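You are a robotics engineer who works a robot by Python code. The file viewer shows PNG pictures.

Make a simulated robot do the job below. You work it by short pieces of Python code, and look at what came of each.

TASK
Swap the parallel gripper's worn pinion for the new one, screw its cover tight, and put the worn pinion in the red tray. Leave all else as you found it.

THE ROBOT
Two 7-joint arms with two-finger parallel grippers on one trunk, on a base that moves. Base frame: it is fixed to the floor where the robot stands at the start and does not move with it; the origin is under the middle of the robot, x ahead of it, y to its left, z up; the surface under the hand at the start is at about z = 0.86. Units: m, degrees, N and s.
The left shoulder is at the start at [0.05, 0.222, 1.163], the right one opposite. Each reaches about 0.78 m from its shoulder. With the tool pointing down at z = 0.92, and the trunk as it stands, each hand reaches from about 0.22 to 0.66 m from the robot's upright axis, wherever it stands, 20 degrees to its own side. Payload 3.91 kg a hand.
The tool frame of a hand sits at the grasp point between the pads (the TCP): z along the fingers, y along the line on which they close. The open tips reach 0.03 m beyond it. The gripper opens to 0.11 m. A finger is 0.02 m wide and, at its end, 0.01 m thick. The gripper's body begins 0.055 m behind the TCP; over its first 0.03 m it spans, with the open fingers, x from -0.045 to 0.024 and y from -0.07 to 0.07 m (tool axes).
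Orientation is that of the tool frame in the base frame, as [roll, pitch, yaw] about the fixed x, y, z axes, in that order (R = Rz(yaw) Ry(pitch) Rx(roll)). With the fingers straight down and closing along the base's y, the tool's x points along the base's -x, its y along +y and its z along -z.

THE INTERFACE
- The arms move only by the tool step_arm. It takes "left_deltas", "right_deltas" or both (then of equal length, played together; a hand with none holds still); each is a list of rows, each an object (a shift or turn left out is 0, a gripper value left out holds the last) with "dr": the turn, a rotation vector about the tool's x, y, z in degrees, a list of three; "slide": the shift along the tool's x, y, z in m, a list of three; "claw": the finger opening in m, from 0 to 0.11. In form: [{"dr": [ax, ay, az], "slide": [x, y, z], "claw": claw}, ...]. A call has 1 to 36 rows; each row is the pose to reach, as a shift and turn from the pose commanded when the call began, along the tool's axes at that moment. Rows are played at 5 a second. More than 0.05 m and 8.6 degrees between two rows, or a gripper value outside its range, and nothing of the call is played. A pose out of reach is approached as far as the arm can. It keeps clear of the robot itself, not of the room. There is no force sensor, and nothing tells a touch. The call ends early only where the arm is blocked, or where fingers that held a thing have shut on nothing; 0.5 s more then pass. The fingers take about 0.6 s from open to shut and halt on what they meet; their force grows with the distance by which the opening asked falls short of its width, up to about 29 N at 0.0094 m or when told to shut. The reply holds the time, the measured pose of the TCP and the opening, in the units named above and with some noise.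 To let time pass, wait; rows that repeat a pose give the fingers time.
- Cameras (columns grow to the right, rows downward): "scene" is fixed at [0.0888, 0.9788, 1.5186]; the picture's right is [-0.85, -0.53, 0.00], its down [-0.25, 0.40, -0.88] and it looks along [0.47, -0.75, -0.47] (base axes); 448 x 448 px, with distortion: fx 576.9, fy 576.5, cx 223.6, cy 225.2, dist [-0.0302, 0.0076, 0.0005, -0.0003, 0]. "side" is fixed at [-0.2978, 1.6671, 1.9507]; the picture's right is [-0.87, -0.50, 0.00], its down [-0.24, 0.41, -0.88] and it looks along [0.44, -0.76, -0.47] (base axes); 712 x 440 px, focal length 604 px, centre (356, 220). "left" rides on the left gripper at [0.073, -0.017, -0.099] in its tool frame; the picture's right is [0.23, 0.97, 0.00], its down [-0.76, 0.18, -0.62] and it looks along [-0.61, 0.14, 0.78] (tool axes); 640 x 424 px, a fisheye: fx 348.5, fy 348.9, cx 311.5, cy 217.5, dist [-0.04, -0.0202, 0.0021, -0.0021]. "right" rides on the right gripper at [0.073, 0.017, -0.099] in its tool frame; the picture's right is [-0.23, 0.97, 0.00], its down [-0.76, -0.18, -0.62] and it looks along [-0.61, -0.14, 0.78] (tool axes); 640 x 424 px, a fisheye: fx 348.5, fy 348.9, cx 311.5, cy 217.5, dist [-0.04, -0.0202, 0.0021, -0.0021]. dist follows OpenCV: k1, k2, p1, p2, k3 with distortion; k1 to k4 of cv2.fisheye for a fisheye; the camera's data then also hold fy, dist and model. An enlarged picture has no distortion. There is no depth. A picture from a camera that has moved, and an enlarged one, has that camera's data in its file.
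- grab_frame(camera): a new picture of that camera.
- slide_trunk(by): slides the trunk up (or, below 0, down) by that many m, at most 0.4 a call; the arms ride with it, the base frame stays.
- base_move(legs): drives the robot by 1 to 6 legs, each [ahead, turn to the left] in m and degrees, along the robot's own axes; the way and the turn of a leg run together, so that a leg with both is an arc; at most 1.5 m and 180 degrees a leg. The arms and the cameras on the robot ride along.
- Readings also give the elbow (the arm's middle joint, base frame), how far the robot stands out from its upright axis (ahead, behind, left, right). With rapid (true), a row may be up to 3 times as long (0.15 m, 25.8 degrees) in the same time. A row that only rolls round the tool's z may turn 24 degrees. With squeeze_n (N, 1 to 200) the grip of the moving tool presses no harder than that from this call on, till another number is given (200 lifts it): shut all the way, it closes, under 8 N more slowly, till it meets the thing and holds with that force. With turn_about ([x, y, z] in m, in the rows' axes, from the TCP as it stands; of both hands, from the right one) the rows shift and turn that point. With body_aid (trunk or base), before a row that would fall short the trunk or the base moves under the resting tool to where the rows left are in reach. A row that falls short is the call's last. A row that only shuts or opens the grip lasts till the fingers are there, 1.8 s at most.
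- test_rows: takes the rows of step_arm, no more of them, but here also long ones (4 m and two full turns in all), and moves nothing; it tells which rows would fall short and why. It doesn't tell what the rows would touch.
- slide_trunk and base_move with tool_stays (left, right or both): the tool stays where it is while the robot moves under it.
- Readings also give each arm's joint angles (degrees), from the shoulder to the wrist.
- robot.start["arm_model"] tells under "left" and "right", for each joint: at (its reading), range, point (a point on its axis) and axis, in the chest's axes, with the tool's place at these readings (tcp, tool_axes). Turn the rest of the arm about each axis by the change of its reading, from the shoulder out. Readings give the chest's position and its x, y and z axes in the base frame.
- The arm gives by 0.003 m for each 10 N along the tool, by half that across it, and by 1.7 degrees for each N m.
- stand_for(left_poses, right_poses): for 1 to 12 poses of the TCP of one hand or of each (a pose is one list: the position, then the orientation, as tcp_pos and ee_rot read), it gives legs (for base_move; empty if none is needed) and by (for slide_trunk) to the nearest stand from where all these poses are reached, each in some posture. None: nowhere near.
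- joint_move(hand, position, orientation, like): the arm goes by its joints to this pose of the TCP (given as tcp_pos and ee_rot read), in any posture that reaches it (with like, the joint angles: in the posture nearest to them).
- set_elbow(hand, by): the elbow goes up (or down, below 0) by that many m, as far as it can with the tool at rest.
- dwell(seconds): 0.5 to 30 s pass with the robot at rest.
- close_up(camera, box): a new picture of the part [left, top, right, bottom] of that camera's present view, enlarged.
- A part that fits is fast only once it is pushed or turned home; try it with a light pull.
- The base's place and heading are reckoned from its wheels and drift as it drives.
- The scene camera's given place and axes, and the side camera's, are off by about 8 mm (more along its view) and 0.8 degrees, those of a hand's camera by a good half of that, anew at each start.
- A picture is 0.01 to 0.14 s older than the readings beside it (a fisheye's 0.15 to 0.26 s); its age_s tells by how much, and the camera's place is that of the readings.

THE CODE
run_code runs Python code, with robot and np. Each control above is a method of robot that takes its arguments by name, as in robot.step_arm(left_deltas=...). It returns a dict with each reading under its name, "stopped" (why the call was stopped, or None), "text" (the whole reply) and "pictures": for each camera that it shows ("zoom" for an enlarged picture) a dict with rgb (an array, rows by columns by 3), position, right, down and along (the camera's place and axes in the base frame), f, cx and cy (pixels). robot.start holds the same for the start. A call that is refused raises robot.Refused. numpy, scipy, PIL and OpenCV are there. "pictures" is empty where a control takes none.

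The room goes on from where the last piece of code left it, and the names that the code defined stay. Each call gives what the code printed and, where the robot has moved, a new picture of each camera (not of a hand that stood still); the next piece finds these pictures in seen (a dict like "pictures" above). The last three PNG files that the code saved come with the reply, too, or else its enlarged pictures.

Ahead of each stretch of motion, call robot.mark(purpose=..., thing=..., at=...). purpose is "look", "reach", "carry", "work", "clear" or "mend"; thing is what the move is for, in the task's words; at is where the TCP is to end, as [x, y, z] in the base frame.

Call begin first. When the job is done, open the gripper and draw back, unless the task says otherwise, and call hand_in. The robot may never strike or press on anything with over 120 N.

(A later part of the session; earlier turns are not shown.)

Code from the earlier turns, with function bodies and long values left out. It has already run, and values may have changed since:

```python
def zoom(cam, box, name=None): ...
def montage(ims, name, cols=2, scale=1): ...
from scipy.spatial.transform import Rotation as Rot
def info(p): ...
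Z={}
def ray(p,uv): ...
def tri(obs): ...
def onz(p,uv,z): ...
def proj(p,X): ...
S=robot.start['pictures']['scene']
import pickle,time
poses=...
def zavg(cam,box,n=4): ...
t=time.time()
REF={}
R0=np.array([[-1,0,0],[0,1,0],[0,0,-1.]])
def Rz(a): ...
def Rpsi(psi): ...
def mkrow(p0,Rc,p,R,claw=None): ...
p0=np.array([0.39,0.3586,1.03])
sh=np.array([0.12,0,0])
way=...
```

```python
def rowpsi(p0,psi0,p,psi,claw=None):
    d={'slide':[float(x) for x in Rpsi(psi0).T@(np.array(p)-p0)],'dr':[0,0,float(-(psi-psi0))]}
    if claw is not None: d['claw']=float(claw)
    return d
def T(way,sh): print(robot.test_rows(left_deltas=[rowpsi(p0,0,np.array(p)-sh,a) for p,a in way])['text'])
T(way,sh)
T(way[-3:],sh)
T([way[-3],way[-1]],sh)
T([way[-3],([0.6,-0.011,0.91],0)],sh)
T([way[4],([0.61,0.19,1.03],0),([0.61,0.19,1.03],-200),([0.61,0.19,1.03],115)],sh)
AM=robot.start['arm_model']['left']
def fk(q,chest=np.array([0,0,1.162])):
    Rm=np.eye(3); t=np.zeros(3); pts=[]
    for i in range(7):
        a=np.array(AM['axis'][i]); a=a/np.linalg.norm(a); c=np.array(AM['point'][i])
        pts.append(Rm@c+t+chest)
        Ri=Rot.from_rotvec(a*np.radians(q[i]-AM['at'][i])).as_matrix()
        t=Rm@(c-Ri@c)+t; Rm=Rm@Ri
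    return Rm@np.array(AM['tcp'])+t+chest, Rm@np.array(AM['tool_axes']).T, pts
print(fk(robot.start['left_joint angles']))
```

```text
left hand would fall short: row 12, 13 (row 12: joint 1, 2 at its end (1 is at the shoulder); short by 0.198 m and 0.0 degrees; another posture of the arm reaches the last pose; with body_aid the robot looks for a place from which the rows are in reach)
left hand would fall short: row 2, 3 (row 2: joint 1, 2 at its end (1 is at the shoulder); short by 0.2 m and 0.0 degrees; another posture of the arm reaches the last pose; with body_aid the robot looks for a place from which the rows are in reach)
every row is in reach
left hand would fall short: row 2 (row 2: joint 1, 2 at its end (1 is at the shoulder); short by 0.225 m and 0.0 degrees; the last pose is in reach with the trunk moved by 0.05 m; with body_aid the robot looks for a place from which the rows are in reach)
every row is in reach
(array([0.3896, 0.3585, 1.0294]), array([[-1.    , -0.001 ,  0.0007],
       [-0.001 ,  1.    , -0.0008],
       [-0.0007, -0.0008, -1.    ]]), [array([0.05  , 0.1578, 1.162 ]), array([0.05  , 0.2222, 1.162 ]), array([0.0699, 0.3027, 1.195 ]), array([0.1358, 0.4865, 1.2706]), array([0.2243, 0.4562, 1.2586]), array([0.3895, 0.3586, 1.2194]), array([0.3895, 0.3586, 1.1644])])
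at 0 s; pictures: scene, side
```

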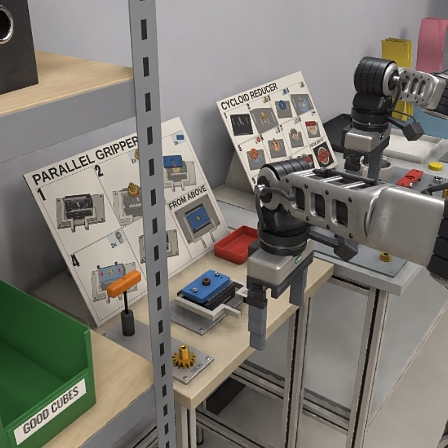

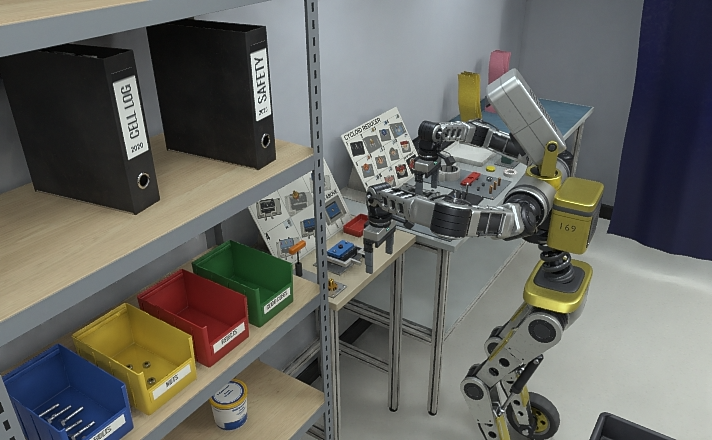

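```python
Lu=np.linalg.norm(np.array(AM['point'][3])-AM['point'][1]); Lf=np.linalg.norm(np.array(AM['point'][5])-AM['point'][3])
print(Lu,Lf)
def segd(a,b,c):
    t=np.clip((c-a)@(b-a)/((b-a)@(b-a)),0,1); return np.linalg.norm(a+t*(b-a)-c)
def feas(base,p,zc=1.162):
    bx,by,h=base; Rb=Rz(h); S_=np.array([bx,by,zc])+Rb@[0.05,0.2222,0]; W=np.array(p)+[0,0,0.19]
    D=np.linalg.norm(W-S_)
    if D>Lu+Lf: return 'far'
    n=(W-S_)/D; a=(Lu**2-Lf**2+D*D)/(2*D); r=np.sqrt(Lu**2-a*a)
    e1=np.cross([0,0,1],n); e1/=np.linalg.norm(e1); e2=np.cross(n,e1)
    ok=[]
    for s in range(-30,91,2):
        E=S_+a*n+r*(np.cos(np.radians(s))*e1+np.sin(np.radians(s))*e2)
        u=Rb.T@(E-S_)/Lu; q2=180-np.degrees(np.arcsin(u[1])); q1=-np.degrees(np.arctan2(u[0],u[2]))
        if q2<147 and q1>-66: ok.append((s,round(q1),round(q2),round(float(min(segd(E[:2],W[:2],np.array([0.49,0.475])),segd(E[:2],W[:2],np.array([0.53,0.473])))),3)))
    return round(float(D),3),(ok[0],ok[-1]) if ok else None
tg={'key':[0.68,0.368,0.98],'keyup':[0.68,0.368,1.05],'sL':[0.61,0.25,1.02],'sR':[0.61,0.185,1.02],'cover':[0.61,0.215,0.93],'tray':[0.66,0.02,0.92],'new':[0.55,0.378,0.91],'hold':[0.6,-0.011,0.91],'park':[0.53,0.1,0.89]}
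for L,h in ((0.1,-15),(0.1,-20),(0.1,-25),(0.1,-30),(0.12,-25)):
    hr=np.radians(h); base=(L*np.sin(hr)/hr,L*(1-np.cos(hr))/hr,h); print(L,h,np.round(base,3))
    for k,p in tg.items(): print('   ',k,feas(base,p))
```

```text
0.2983298845238271 0.28871056440663895
0.1 -15 [  0.099  -0.013 -15.   ]
    key (0.508, ((22, -66, 119, 0.08), (84, -53, 147, 0.145)))
    keyup (0.514, ((8, -65, 118, 0.078), (78, -45, 147, 0.139)))
    sL (0.413, ((8, -64, 114, 0.107), (62, -33, 146, 0.185)))
    sR (0.408, ((12, -65, 123, 0.114), (54, -38, 146, 0.189)))
    cover (0.408, ((26, -64, 123, 0.114), (62, -49, 146, 0.184)))
    tray (0.488, None)
    new (0.399, ((-20, 180, 111, 0.076), (90, -44, 147, 0.097)))
    hold (0.447, None)
    park (0.347, ((38, -65, 142, 0.165), (46, -61, 147, 0.188)))
0.1 -20 [  0.098  -0.017 -20.   ]
    key (0.498, ((14, -64, 108, 0.077), (90, -49, 145, 0.155)))
    keyup (0.504, ((0, -65, 108, 0.077), (86, -41, 146, 0.151)))
    sL (0.399, ((2, -63, 104, 0.107), (66, -27, 146, 0.197)))
    sR (0.392, ((6, -66, 113, 0.109), (60, -31, 146, 0.209)))
    cover (0.393, ((18, -65, 111, 0.109), (70, -43, 146, 0.21)))
    tray (0.468, None)
    new (0.392, ((-30, 166, 119, 0.084), (90, -38, 142, 0.097)))
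    hold (0.426, None)
    park (0.328, ((32, -65, 130, 0.149), (54, -53, 146, 0.214)))
0.1 -25 [  0.097  -0.021 -25.   ]
    key (0.491, ((6, -61, 98, 0.078), (90, -44, 140, 0.159)))
    keyup (0.497, ((-6, -61, 99, 0.08), (90, -37, 144, 0.159)))
    sL (0.388, ((-4, -64, 94, 0.11), (70, -21, 146, 0.211)))
    sR (0.378, ((2, -62, 103, 0.11), (64, -24, 146, 0.226)))
    cover (0.38, ((12, -63, 100, 0.111), (76, -38, 146, 0.234)))
    tray (0.449, ((44, -65, 147, 0.262), (44, -65, 147, 0.262)))
    new (0.388, ((-30, 152, 122, 0.087), (90, -32, 137, 0.097)))
    hold (0.406, None)
    park (0.311, ((26, -64, 119, 0.136), (62, -47, 146, 0.245)))
0.1 -30 [  0.095  -0.026 -30.   ]
    key (0.486, ((-16, 179, 98, 0.086), (90, -38, 136, 0.163)))
    keyup (0.492, ((-12, -25, 91, 0.086), (90, -31, 141, 0.163)))
    sL (0.379, ((-28, 179, 105, 0.123), (74, -16, 146, 0.223)))
    sR (0.366, ((-4, -60, 93, 0.114), (68, -18, 146, 0.245)))
    cover (0.37, ((-26, 180, 114, 0.14), (82, -35, 146, 0.257)))
    tray (0.431, ((36, -65, 135, 0.244), (56, -57, 147, 0.293)))
    new (0.387, ((-30, 142, 127, 0.091), (90, -25, 133, 0.097)))
    hold (0.387, ((34, -65, 136, 0.251), (50, -57, 146, 0.292)))
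    park (0.295, ((20, -62, 107, 0.127), (68, -42, 146, 0.271)))
0.12 -25 [  0.116  -0.026 -25.   ]
    key (0.475, ((2, -57, 94, 0.073), (90, -40, 141, 0.161)))
    keyup (0.482, ((-10, -65, 95, 0.075), (90, -33, 145, 0.161)))
    sL (0.37, ((-6, -64, 91, 0.105), (70, -18, 146, 0.212)))
    sR (0.359, ((0, -61, 100, 0.101), (64, -20, 146, 0.223)))
    cover (0.362, ((10, -58, 97, 0.104), (76, -36, 146, 0.232)))
    tray (0.429, ((40, -65, 143, 0.247), (46, -62, 146, 0.262)))
    new (0.375, ((-30, 147, 125, 0.088), (90, -29, 137, 0.097)))
    hold (0.387, ((38, -65, 145, 0.257), (40, -64, 146, 0.262)))
    park (0.292, ((24, -65, 116, 0.128), (62, -46, 146, 0.245)))
at 0 s; pictures: none, as the robot has not moved
```

```python
from scipy.optimize import least_squares
RNG=np.array(AM['range'])
def ik(base,p,psi,sw,q0,zc=1.162):
    bx,by,h=base; Rb=Rz(h); pc=Rb.T@(np.array(p)-[bx,by,0]); Rc=Rb.T@Rpsi(psi)
    S_=np.array([0.05,0.2222,zc]); W=pc+[0,0,0.19]; D=np.linalg.norm(W-S_)
    if D>Lu+Lf: return None
    n=(W-S_)/D; a=(Lu**2-Lf**2+D*D)/(2*D); r=np.sqrt(Lu**2-a*a)
    e1=np.cross([0,0,1],n); e1/=np.linalg.norm(e1); e2=np.cross(n,e1)
    E=S_+a*n+r*(np.cos(np.radians(sw))*e1+np.sin(np.radians(sw))*e2)
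    def f(q):
        P,Rm,pts=fk(q,np.array([0,0,zc])); return np.r_[P-pc,0.2*Rot.from_matrix(Rc.T@Rm).as_rotvec(),pts[3]-E]
    s=least_squares(f,q0)
    Ew=Rb@E+[bx,by,0]; Ww=Rb@W+[bx,by,0]
    return s.x,round(float(min(segd(Ew[:2],Ww[:2],np.array([0.49,0.475])),segd(Ew[:2],Ww[:2],np.array([0.53,0.473])))),3)
for L,h in ((0.12,-0.01),(0.12,-10)):
    hr=np.radians(h); base=(L*np.sin(hr)/hr,L*(1-np.cos(hr))/hr,h); print(L,h,np.round(base,3))
    for k,p in tg.items():
        for sw in (10,30,50):
            q,cl=ik(base,p,0,sw,[110,40,-100,90,105,-80,30]); print('  ',k,sw,np.round(q),cl,'' if np.all((q>RNG[:,0])&(q<RNG[:,1])) else 'LIMIT')
```

```text
0.12 -0.01 [ 0.12 -0.   -0.01]
   key 10 [  98.   44. -104.   59.   99.  -86.   13.] 0.074 
   key 30 [ 109.   40. -129.   59.  117.  -76.   10.] 0.084 
   key 50 [ 117.   32. -151.   59.  136.  -68.    4.] 0.102 LIMIT
   keyup 10 [ 106.   42. -106.   56.  103.  -93.   12.] 0.079 
   keyup 30 [ 117.   38. -131.   56.  120.  -84.    9.] 0.09 
   keyup 50 [ 124.   31. -153.   56.  139.  -77.    2.] 0.106 LIMIT
   sL 10 [ 107.   47. -105.   90.  101.  -87.   41.] 0.106 
   sL 30 [ 124.   40. -131.   90.  116.  -74.   37.] 0.124 
   sL 50 [ 134.   29. -152.   90.  134.  -62.   28.] 0.155 LIMIT
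   sR 10 [ 105.   38. -102.   90.  101.  -87.   50.] 0.116 
   sR 30 [ 120.   33. -126.   90.  116.  -74.   45.] 0.139 
   sR 50 [ 131.   23. -145.   89.  134.  -62.   36.] 0.178 
   cover 10 [  94.   42. -104.   90.   93.  -79.   47.] 0.108 
   cover 30 [ 110.   36. -128.   90.  108.  -65.   44.] 0.121 
   cover 50 [ 121.   26. -148.   90.  126.  -52.   37.] 0.154 LIMIT
   tray 10 [  90.    5. -101.   58.   96.  -80.   52.] 0.245 
   tray 30 [  99.    2. -120.   58.  114.  -71.   49.] 0.26 
   tray 50 [ 106.   -4. -137.   58.  134.  -63.   43.] 0.288 
   new 10 [  94.   69. -107.   98.   90.  -77.   28.] 0.064 
   new 30 [ 122.   60. -146.   98.  103.  -62.   26.] 0.067 
   new 50 [ 132.   46. -167.   98.  120.  -48.   20.] 0.078 LIMIT
   hold 10 [  90.    7. -102.   74.   94.  -78.   66.] 0.237 
   hold 30 [ 101.    3. -119.   74.  110.  -66.   64.] 0.257 
   hold 50 [ 110.   -4. -136.   74.  130.  -56.   57.] 0.292 
   park 10 [  90.   31. -106.  105.   86.  -75.   74.] 0.127 
   park 30 [ 106.   25. -126.  105.   98.  -59.   73.] 0.152 
   park 50 [ 118.   14. -142.  105.  114.  -43.   68.] 0.201 
0.12 -10 [  0.119  -0.01  -10.   ]
   key 10 [ 104.   63. -110.   70.   99.  -85.   16.] 0.066 
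   key 30 [ 122.   56. -143.   70.  116.  -74.   12.] 0.078 
   key 50 [ 130.   46. -165.   70.  134.  -64.    5.] 0.1 LIMIT
   keyup 10 [ 117.   61. -117.   68.  103.  -92.   14.] 0.07 
   keyup 30 [ 132.   53. -147.   68.  120.  -81.   10.] 0.084 
   keyup 50 [ 138.   43. -168.   68.  138.  -72.    3.] 0.104 LIMIT
   sL 10 [ 118.   64. -117.  100.  102.  -87.   43.] 0.1 
   sL 30 [ 139.   53. -148.  100.  115.  -72.   38.] 0.119 LIMIT
   sL 50 [ 147.   39. -167.  100.  132.  -59.   28.] 0.153 LIMIT
   sR 10 [ 112.   56. -109.  100.  102.  -87.   52.] 0.103 
   sR 30 [ 132.   47. -138.  100.  115.  -72.   47.] 0.127 
   sR 50 [ 142.   34. -158.  100.  132.  -59.   38.] 0.171 LIMIT
   cover 10 [  97.   60. -107.  101.   92.  -78.   49.] 0.097 
   cover 30 [ 120.   52. -139.  101.  105.  -63.   47.] 0.109 
   cover 50 [ 131.   39. -160.  101.  122.  -49.   40.] 0.145 LIMIT
   tray 10 [  91.   24. -102.   75.   94.  -79.   60.] 0.22 
   tray 30 [ 103.   20. -123.   75.  111.  -67.   57.] 0.24 
   tray 50 [ 112.   12. -141.   75.  130.  -56.   50.] 0.276 
   new 10 [ 127.   87. -140.  104.   89.  -77.   27.] 0.066 
   new 30 [ 155.   72. -181.  104.  101.  -61.   25.] 0.069 LIMIT
   new 50 [ 152.   56. -190.  104.  117.  -46.   19.] 0.08 LIMIT
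   hold 10 [  91.   24. -103.   88.   91.  -77.   73.] 0.222 
   hold 30 [ 104.   19. -123.   88.  107.  -63.   71.] 0.246 
   hold 50 [ 115.   10. -140.   88.  125.  -51.   64.] 0.286 
   park 10 [  91.   48. -107.  115.   83.  -75.   78.] 0.114 
   park 30 [ 111.   39. -132.  115.   93.  -57.   79.] 0.143 
   park 50 [ 123.   26. -150.  115.  106.  -41.   75.] 0.197 LIMIT
at 0 s; pictures: none, as the robot has not moved
```

```python
def T2(way,L,h):
    hr=np.radians(h); b=np.array([L*np.sin(hr)/hr,L*(1-np.cos(hr))/hr,0])
    print(L,h,robot.test_rows(left_deltas=[rowpsi(p0,0,Rz(h).T@(np.array(p)-b),a-h) for p,a in way])['text'])
w1=[([0.68,0.368,1.06],88),([0.68,0.368,0.98],88),([0.68,0.368,1.06],88),([0.61,0.25,1.04],0),([0.61,0.25,1.02],-195),([0.61,0.25,1.02],115)]
w2=[([0.68,0.368,1.06],88),([0.61,0.215,1.0],0),([0.61,0.215,0.93],0),([0.53,0.1,0.96],0),([0.53,0.1,0.89],0),([0.61,0.215,0.97],0),([0.65,0.03,0.97],0),([0.65,0.03,0.915],0),([0.65,0.03,0.97],0),([0.55,0.378,0.97],0),([0.55,0.378,0.91],0),([0.61,0.215,0.93],0)]
w3=[([0.61,0.215,0.95],0),([0.6,-0.011,0.91],0)]
for L,h in ((0.1,-25),(0.1,-28),(0.1,-32),(0.07,-30),(0.07,-34)):
    for w in (w1,w2,w3): T2(w,L,h)
```

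```text
0.1 -25 every row is in reach
0.1 -25 every row is in reach
0.1 -25 every row is in reach
0.1 -28 every row is in reach
0.1 -28 every row is in reach
0.1 -28 every row is in reach
0.1 -32 every row is in reach
0.1 -32 every row is in reach
0.1 -32 every row is in reach
0.07 -30 every row is in reach
0.07 -30 every row is in reach
0.07 -30 every row is in reach
0.07 -34 every row is in reach
0.07 -34 every row is in reach
0.07 -34 every row is in reach
at 0 s; pictures: scene, side
```

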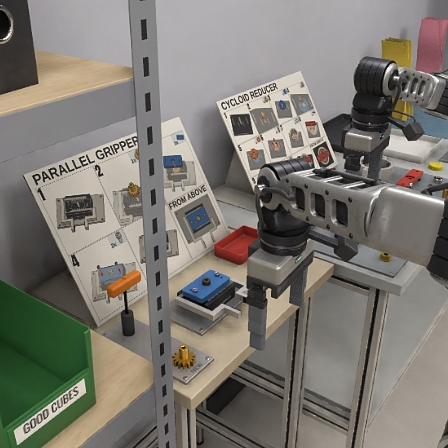

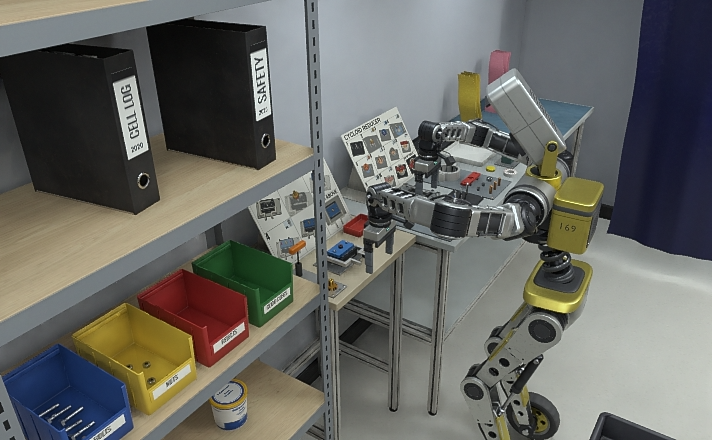

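```python
robot.mark(purpose='reach',thing='hex key for the cover screws (drive up to the bench)',at=[0.61,0.11,1.03])
r=robot.base_move(legs=[[0.10,-28]]); print(r['text'])
last=r
```

```text
clock: 5.1
left_tcp_pos: [0.5315, 0.2268, 1.0297]
left_ee_rot: [-180.0, -0.1, 163.8]
left_finger_gap: 0.1099
left_joint angles: [-31.0, 115.6, 28.7, 109.6, 109.2, -78.4, 30.6]
left_elbow: [0.3234, 0.4216, 1.2723]
right_tcp_pos: [0.4462, -0.1167, 1.0955]
right_ee_rot: [-180.0, -0.1, 163.7]
right_finger_gap: 0.1103
right_joint angles: [96.6, 11.8, -74.7, 91.3, -82.8, 106.4, -98.6]
right_elbow: [0.3112, -0.3583, 1.2024]
trunk travel left (down, up): [-0.405, 0.078]
robot x, y, heading: [0.057, -0.0076, -16.3]
stands out: [0.448, 0.293, 0.559, 0.325]
chest position: [0.0569, -0.0084, 1.1621]
chest axes: [[0.96, -0.2802, 0.0], [0.2802, 0.96, 0.0], [0.0, 0.0, 1.0]]
stopped in leg 1: the robot was blocked (the scanner: something stands in the base's way); the commanded pose is now the measured one
at 5 s; pictures: scene, right, left, side
```

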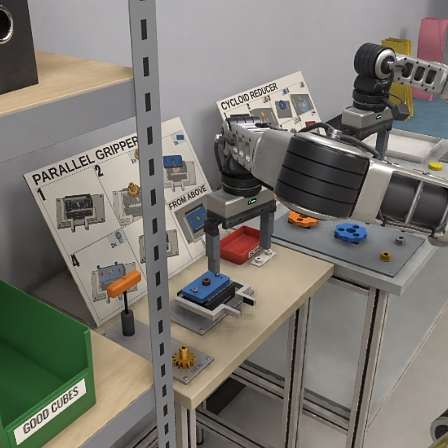

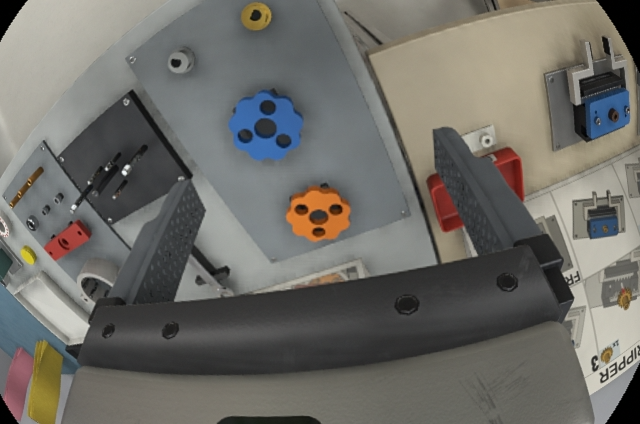

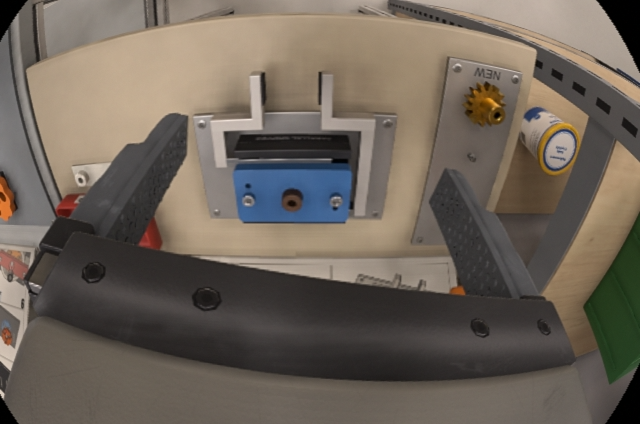

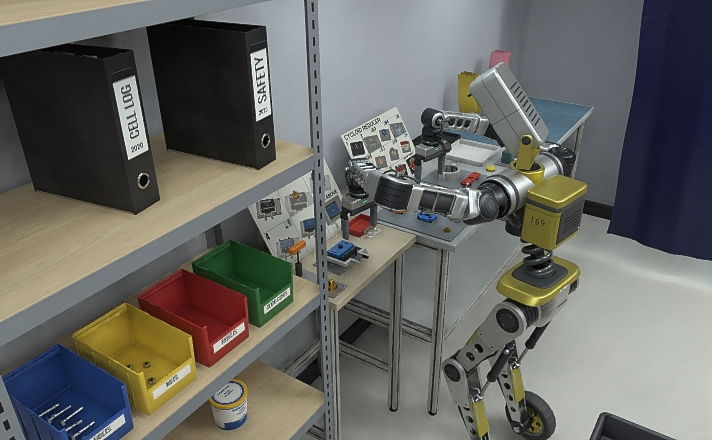

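```python
POSE={'0':robot.start,'1':last}
P1=dict(seen)
Z['l1_grip']=zavg('left',[225,125,360,235])
Z['l1_all']=zavg('left',[185,50,405,240])
Z['l1_new']=zavg('left',[425,50,545,170])
Z['l1_sL']=zavg('left',[305,172,365,232])
Z['l1_sR']=zavg('left',[218,172,278,232])
Z['r1_grip']=zavg('right',[535,30,640,160])
Z['s1_hold']=zavg('scene',[210,210,284,284])
for k in ('l1_grip','l1_sL','r1_grip'): print(k,{a:b for a,b in info(Z[k]).items() if a!='poss'})
montage([Z[k]['rgb'] for k in ('l1_grip','l1_all','l1_new','r1_grip')],'m1.png')
montage([Z[k]['rgb'] for k in ('l1_sR','l1_sL')],'m2.png')
montage([Z['s1_hold']['rgb']],'m3.png',cols=1,scale=2)
pc=np.array(last['left_tcp_pos']); psic=last['left_ee_rot'][2]-180
def T3(way): print(robot.test_rows(left_deltas=[rowpsi(pc,psic,p,a) for p,a in way])['text'])
for w in (w1,w2,w3): T3(w)
```

```text
l1_grip {'position': array([0.4569, 0.2311, 1.1283]), 'right': array([0.0523, 0.9987, 0.0001]), 'down': array([ 0.7813, -0.041 ,  0.6228]), 'along': array([ 0.6219, -0.0324, -0.7824]), 'f': 1579.4, 'cx': 412.6, 'cy': 499.8, 'age_s': 0.158, 'rgb': (640, 640, 3), 'sd': 4.215212636593906}
l1_sL {'position': array([0.4569, 0.2311, 1.1283]), 'right': array([0.0523, 0.9987, 0.0001]), 'down': array([ 0.7813, -0.041 ,  0.6228]), 'along': array([ 0.6219, -0.0324, -0.7824]), 'f': 2387.5, 'cx': 156.1, 'cy': 427.6, 'age_s': 0.158, 'rgb': (640, 640, 3), 'sd': 1.7293362842907476}
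r1_grip {'position': array([ 0.3796, -0.0776,  1.1954]), 'right': array([ 0.4909,  0.8712, -0.0001]), 'down': array([ 0.6815, -0.3839,  0.623 ]), 'along': array([ 0.5428, -0.306 , -0.7822]), 'f': 329.1, 'cx': -66.0, 'cy': 705.7, 'age_s': 0.229, 'rgb': (640, 640, 3), 'sd': 3.9918940956440307}
every row is in reach
left hand would fall short: row 7, 8, 9, 10 (row 7: joint 1, 2 at its end (1 is at the shoulder); short by 0.052 m and 0.0 degrees; another posture of the arm reaches the last pose; with body_aid the robot looks for a place from which the rows are in reach)
left hand would fall short: row 2 (row 2: joint 1, 2 at its end (1 is at the shoulder); short by 0.088 m and 0.0 degrees; another posture of the arm reaches the last pose; with body_aid the robot looks for a place from which the rows are in reach)
at 5 s; pictures: scene, side, m1.png, m2.png, m3.png
```

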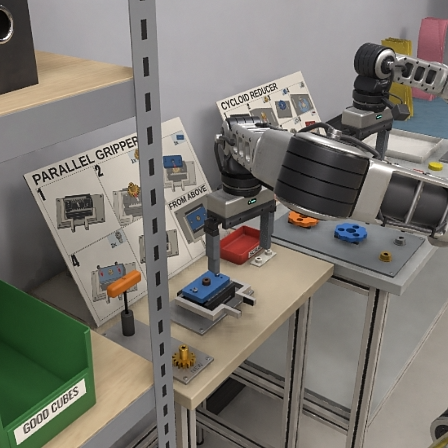

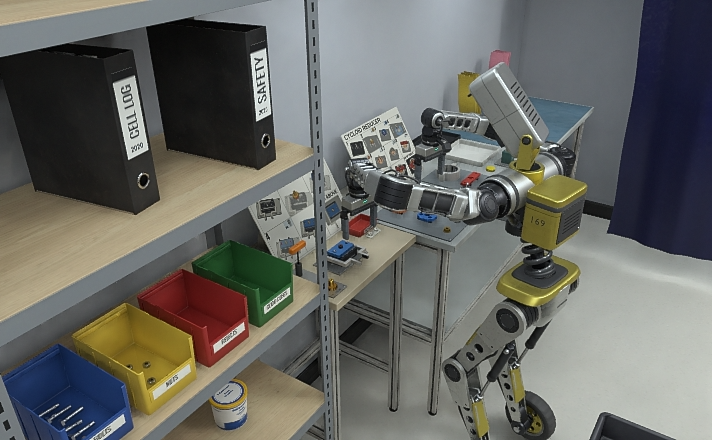

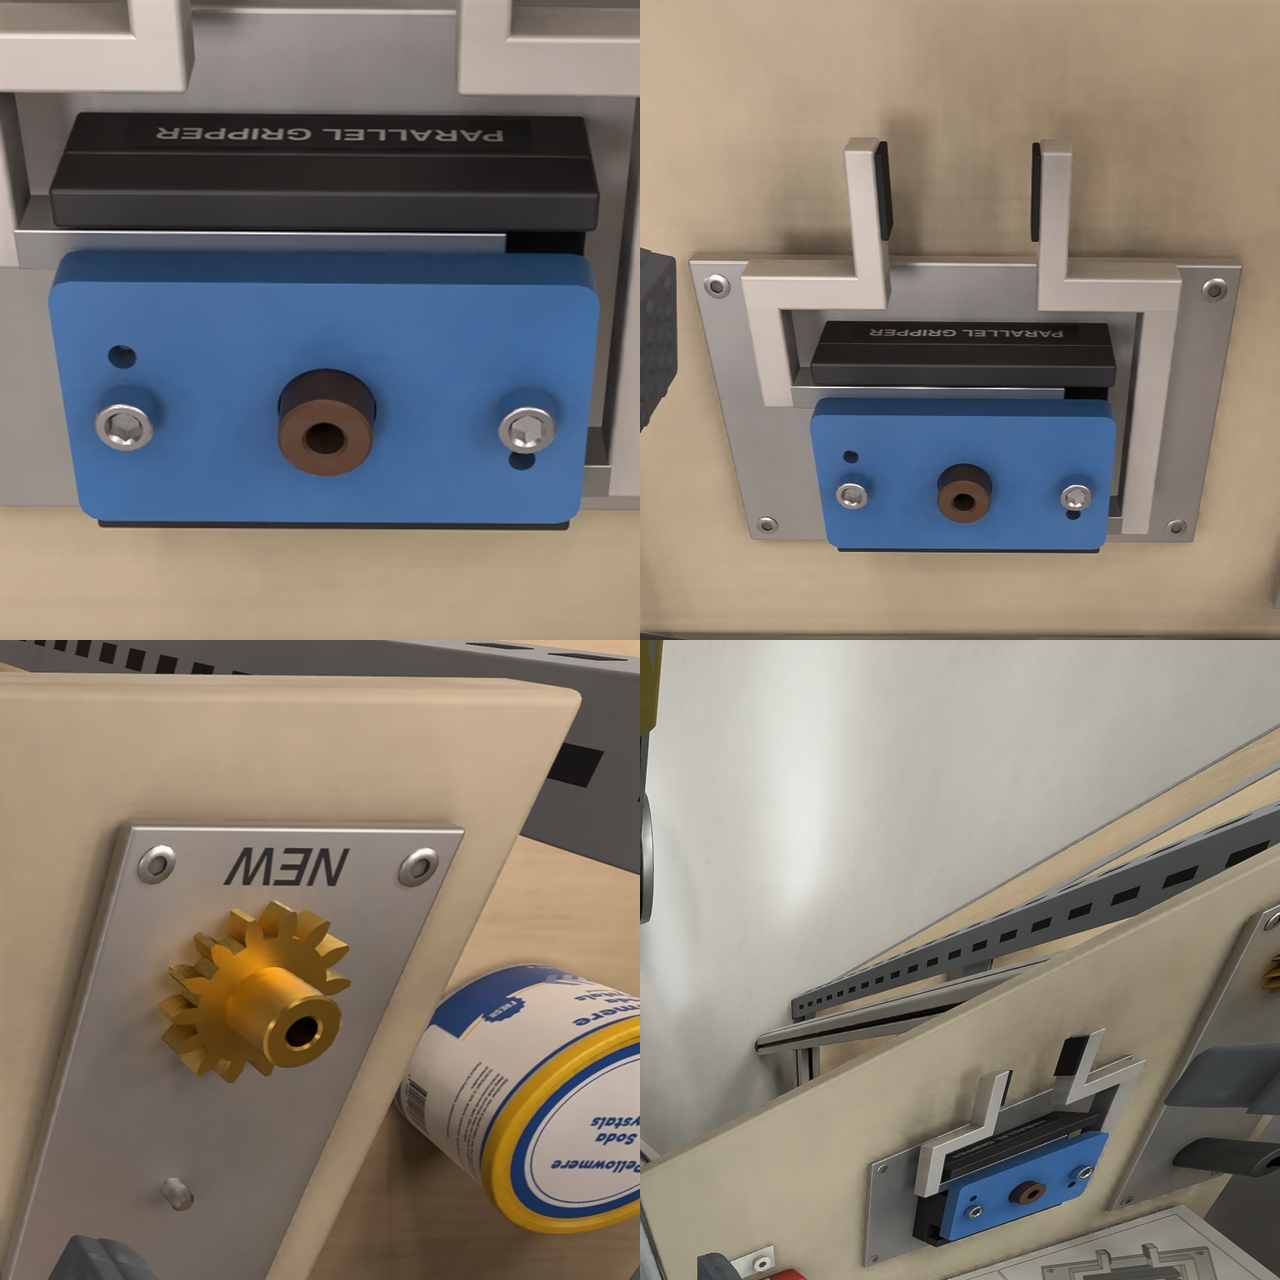

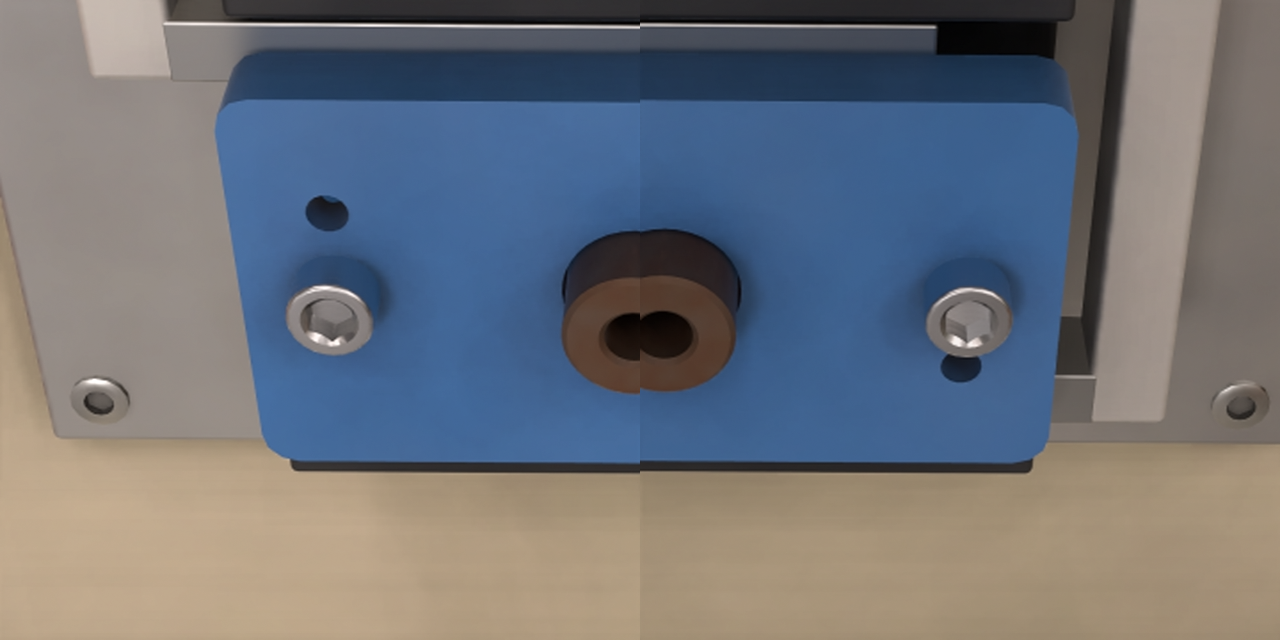

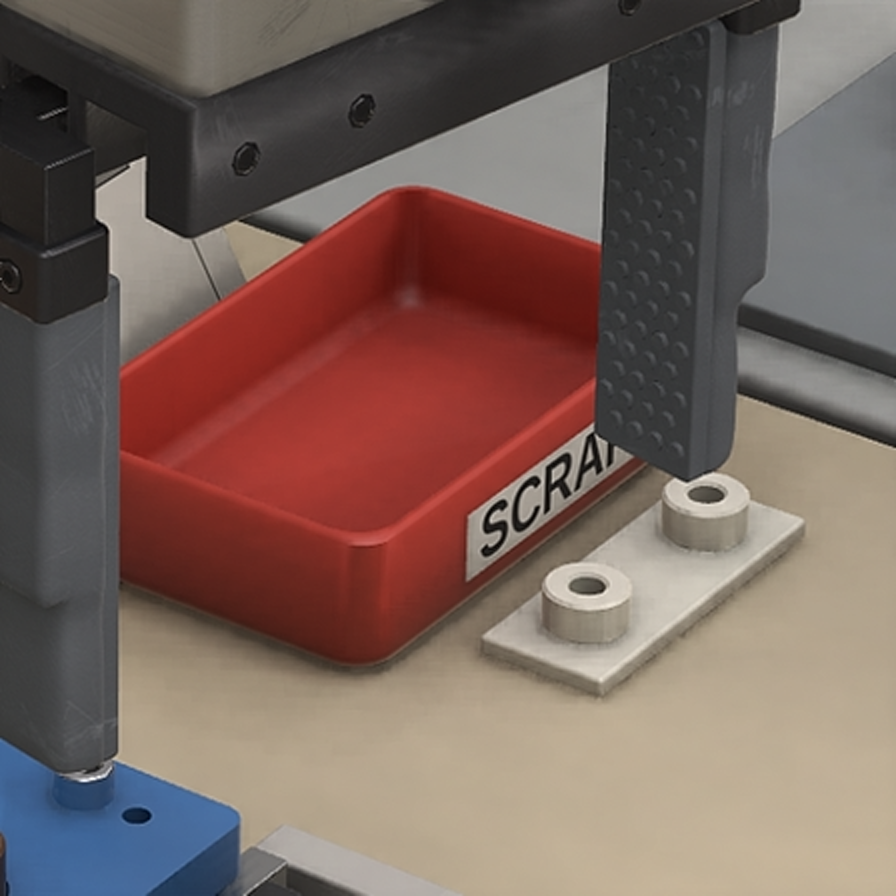

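```python
robot.mark(purpose='reach',thing='stand from which hex key, gripper and red tray are all in reach',at=[0.5315,0.2268,1.03])
r=robot.base_move(legs=[[0,-13]],tool_stays='both'); print(r['text'])
last=r
```

```text
clock: 7.9
left_tcp_pos: [0.5344, 0.2208, 1.0303]
left_ee_rot: [-180.0, 0.2, 163.1]
left_finger_gap: 0.1099
left_joint angles: [-17.0, 76.1, 38.6, 118.6, 87.8, -114.6, 34.6]
left_elbow: [0.3574, 0.4147, 1.1001]
right_tcp_pos: [0.4447, -0.1211, 1.0958]
right_ee_rot: [-180.0, -0.1, 163.0]
right_finger_gap: 0.1103
right_joint angles: [98.5, -4.8, -76.0, 76.9, -84.4, 104.9, -109.5]
right_elbow: [0.2641, -0.3348, 1.2088]
trunk travel left (down, up): [-0.404, 0.078]
robot x, y, heading: [0.0571, -0.0087, -30.1]
stands out: [0.44, 0.293, 0.577, 0.293]
chest position: [0.0564, -0.0076, 1.1625]
chest axes: [[0.8665, -0.4991, 0.0], [0.4991, 0.8665, 0.0], [0.0, 0.0, 1.0]]
at 8 s; pictures: scene, right, left, side
```

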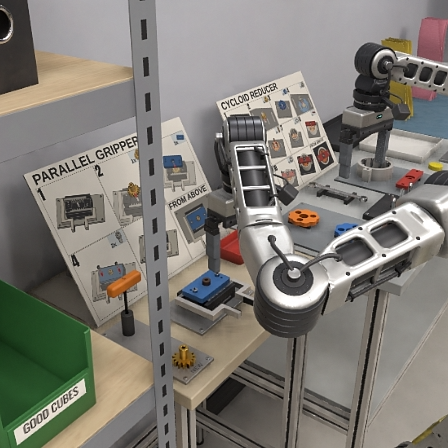

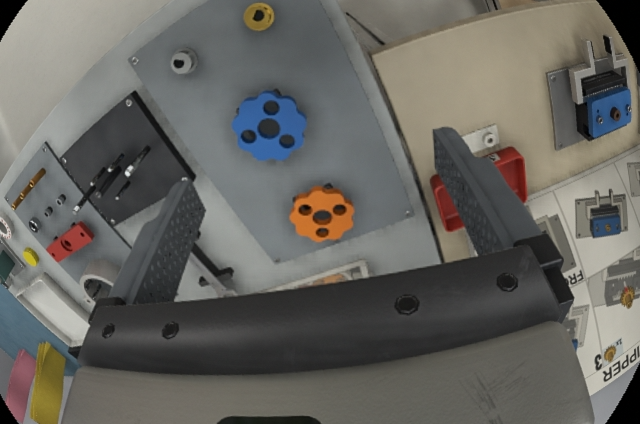

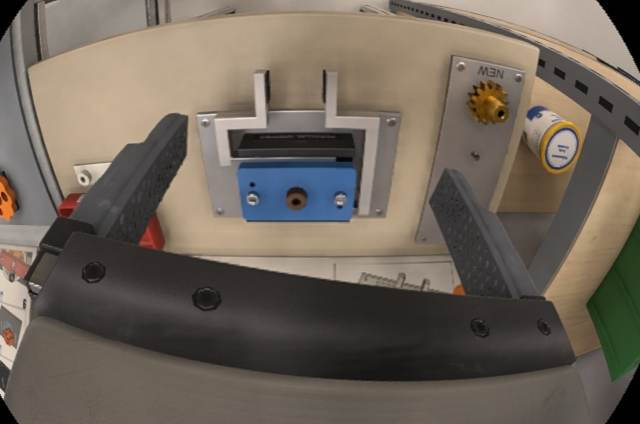

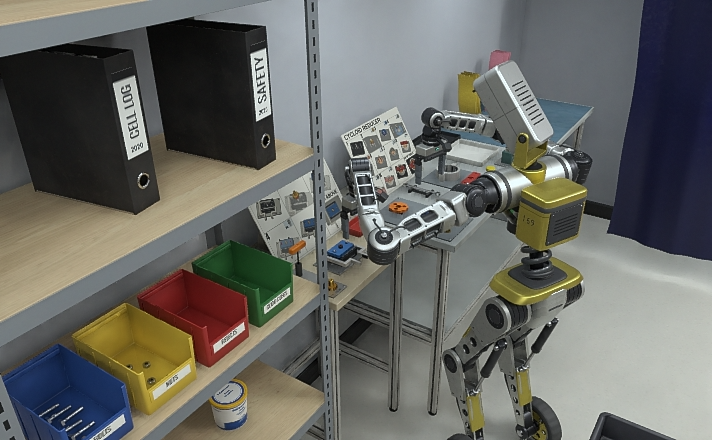

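```python
POSE['2']=last; P2=dict(seen)
pc=np.array(last['left_tcp_pos']); psic=last['left_ee_rot'][2]-180
for w in (w1,w2,w3): T3(w)
def jac(q):
    P,Rm,_=fk(q); J=np.zeros((6,7))
    for i in range(7):
        d=np.array(q,float); d[i]+=0.01; P2_,R2,_=fk(d)
        J[:,i]=np.r_[P2_-P,Rot.from_matrix(R2@Rm.T).as_rotvec()]/0.01
    return P,Rm,J
def track(q,base,p,psi):
    bx,by,h=base; Rb=Rz(h); pt=Rb.T@(np.array(p)-[bx,by,0]); Rt=Rb.T@Rpsi(psi); q=np.array(q,float)
    for it in range(4):
        P,Rm,J=jac(q); e=np.r_[pt-P,Rot.from_matrix(Rt@Rm.T).as_rotvec()]
        dq=np.linalg.pinv(J)@e
        bad=(q+dq<RNG[:,0])|(q+dq>RNG[:,1])
        if bad.any(): J[:,bad]=0; dq=np.linalg.pinv(J)@e
        q=q+dq
    return q
def show(q,base):
    P,Rm,pts=fk(q); E=Rz(base[2])@pts[3]+[base[0],base[1],0]; W=Rz(base[2])@pts[5]+[base[0],base[1],0]
    return np.round(q),E,round(float(min(segd(E[:2],W[:2],np.array([0.49,0.475])),segd(E[:2],W[:2],np.array([0.53,0.473])))),3)
q=POSE['1']['left_joint angles']
for h in np.linspace(-16.3,-30,30): q=track(q,(0.057,-0.008,h),[0.533,0.224,1.03],-16.5)
BASE=(0.057,-0.008,-30)
print(show(q,BASE))
def sim(q,p,psi,way):
    for p2,psi2 in way:
        m=9
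        for t in np.linspace(0,1,25)[1:]:
            q=track(q,BASE,p+(np.array(p2)-p)*t,psi+(psi2-psi)*t); m=min(m,show(q,BASE)[2])
        p=np.array(p2); psi=psi2; print(p2,psi2,*show(q,BASE),m)
    return q
sim(last['left_joint angles'],pc,psic,w1+w2);
```

```text
every row is in reach
every row is in reach
every row is in reach
(array([ -20.,   76.,   42.,  119.,   88., -114.,   34.]), array([0.3521, 0.4156, 1.102 ]), 0.141)
[0.68, 0.368, 1.06] 88 [-26. 100.  30.  63.  97. -97.  96.] [0.3947 0.3895 1.2116] 0.092 0.091
[0.68, 0.368, 0.98] 88 [-34.  97.  27.  66.  98. -86.  97.] [0.3932 0.3944 1.1893] 0.089 0.089
[0.68, 0.368, 1.06] 88 [-26. 100.  30.  63.  97. -97.  96.] [0.3947 0.3895 1.2116] 0.092 0.089
[0.61, 0.25, 1.04] 0 [ -19.   90.   32.   98.   92. -103.   38.] [0.3769 0.4076 1.1655] 0.119 0.093
[0.61, 0.25, 1.02] -195 [ -20.   88.   30.   99.   90. -100. -157.] [0.3749 0.4089 1.1576] 0.119 0.119
[0.61, 0.25, 1.02] 115 [ -20.   88.   30.   99.   90. -100.  153.] [0.3749 0.409  1.1576] 0.119 0.119
[0.68, 0.368, 1.06] 88 [-26. 100.  30.  63.  97. -97.  96.] [0.3947 0.3895 1.2118] 0.092 0.092
[0.61, 0.215, 1.0] 0 [-26.  96.  28. 101.  95. -90.  44.] [0.3874 0.3989 1.1879] 0.124 0.093
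[0.61, 0.215, 0.93] 0 [-36.  97.  23. 101.  93. -76.  44.] [0.3938 0.3942 1.187 ] 0.124 0.124
[0.53, 0.1, 0.96] 0 [-39. 111.  28. 121.  98. -71.  71.] [0.4244 0.3525 1.2419] 0.139 0.124
[0.53, 0.1, 0.89] 0 [-52. 115.  26. 118.  91. -58.  75.] [0.4454 0.3311 1.2309] 0.151 0.139
[0.61, 0.215, 0.97] 0 [-29.  95.  25. 101.  94. -85.  44.] [0.3885 0.3984 1.1852] 0.124 0.124
[0.65, 0.03, 0.97] 0 [-58. 135.  39.  85. 116. -67.  55.] [0.4799 0.2381 1.2654] 0.237 0.125
[0.65, 0.03, 0.915] 0 [-65. 136.  38.  84. 114. -60.  55.] [0.4905 0.2275 1.2425] 0.248 0.237
[0.65, 0.03, 0.97] 0 [-58. 135.  39.  85. 116. -67.  55.] [0.4799 0.2381 1.2654] 0.237 0.237
[0.55, 0.378, 0.97] 0 [ -34.   60.   60.  101.   69. -114.   14.] [0.2881 0.4241 1.0477] 0.085 0.085
[0.55, 0.378, 0.91] 0 [ -35.   56.   53.  100.   65. -105.   12.] [0.2728 0.4207 1.0317] 0.087 0.085
[0.61, 0.215, 0.93] 0 [ 11.  77.  -8. 101.  78. -95.  42.] [0.3844 0.3938 1.0976] 0.129 0.091
at 8 s; pictures: scene, side
```

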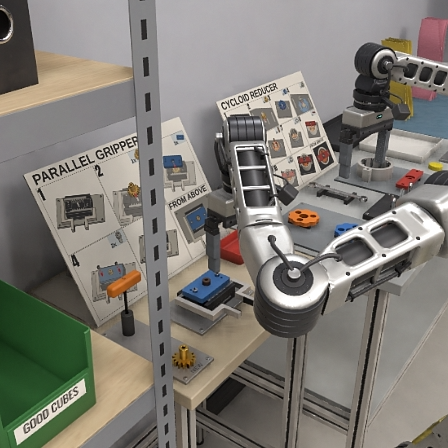

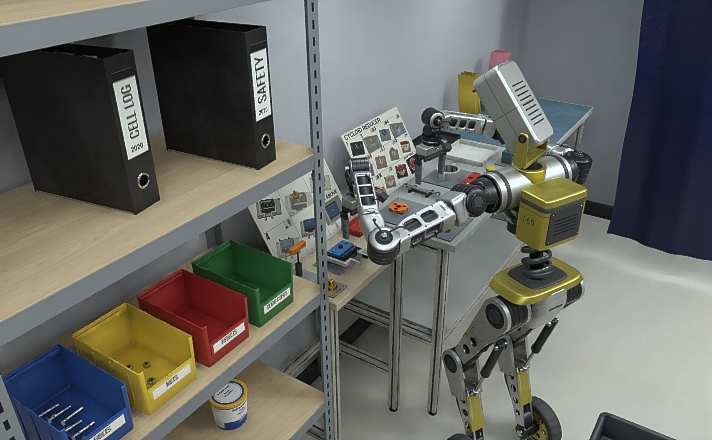

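```python
def zavg(cam,box,n=3):
    ps=[zoom(cam,box) for _ in range(n)]
    p=dict(ps[0]); p['rgb']=np.mean([q['rgb'].astype(float) for q in ps],0).round().astype(np.uint8); p['cam']=cam
    return p
def fkw(r):
    P,Rm,_=fk(r['left_joint angles']); Rb=Rz(-29.94)
    return Rb@P+[0.0568,-0.0082,0], Rot.from_matrix(Rb@Rm@R0.T).as_euler('xyz',degrees=True)
print(fkw(last), info(P2['left']))
Z['l2_all']=zavg('left',[190,50,410,240])
Z['l2_grip']=zavg('left',[230,125,365,235])
Z['l2_new']=zavg('left',[428,48,548,168])
Z['r2_grip']=zavg('right',[578,85,634,141])
Z['l2_hold']=zavg('left',[50,145,120,215])
Z['r2_hold']=zavg('right',[455,110,535,190])
montage([Z[k]['rgb'] for k in ('l2_grip','l2_all','l2_new','r2_grip')],'m1.png')
montage([Z[k]['rgb'] for k in ('l2_hold','r2_hold')],'m2.png')
montage([REF['s_grip']['rgb'],REF['s_grip2']['rgb'],REF['s_key']['rgb'],REF['s_new']['rgb']],'m3.png',scale=1.5)
print(info(Z['r2_grip']))
```

```text
(array([0.5339, 0.221 , 1.0303]), array([ -0.0086,  -0.117 , -16.8196])) {'position': array([0.4594, 0.2255, 1.1271]), 'right': array([ 0.0659,  0.9979, -0.0006]), 'down': array([ 0.7807, -0.0511,  0.6228]), 'along': array([ 0.6215, -0.0415, -0.7823]), 'f': 348.5, 'cx': 311.5, 'cy': 217.5, 'fy': 348.9, 'dist': array([-0.04  , -0.0202,  0.0021, -0.0021]), 'model': 'fisheye', 'age_s': 0.167, 'rgb': (424, 640, 3)}
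{'position': array([ 0.3791, -0.0836,  1.1948]), 'right': array([ 0.5022,  0.8647, -0.001 ]), 'down': array([ 0.6779, -0.393 ,  0.6212]), 'along': array([ 0.5368, -0.3126, -0.7836]), 'f': 921.2, 'cx': -960.0, 'cy': 785.8, 'age_s': 0.238, 'rgb': (640, 640, 3), 'cam': 'right'}
at 8 s; pictures: m1.png, m2.png, m3.png
```

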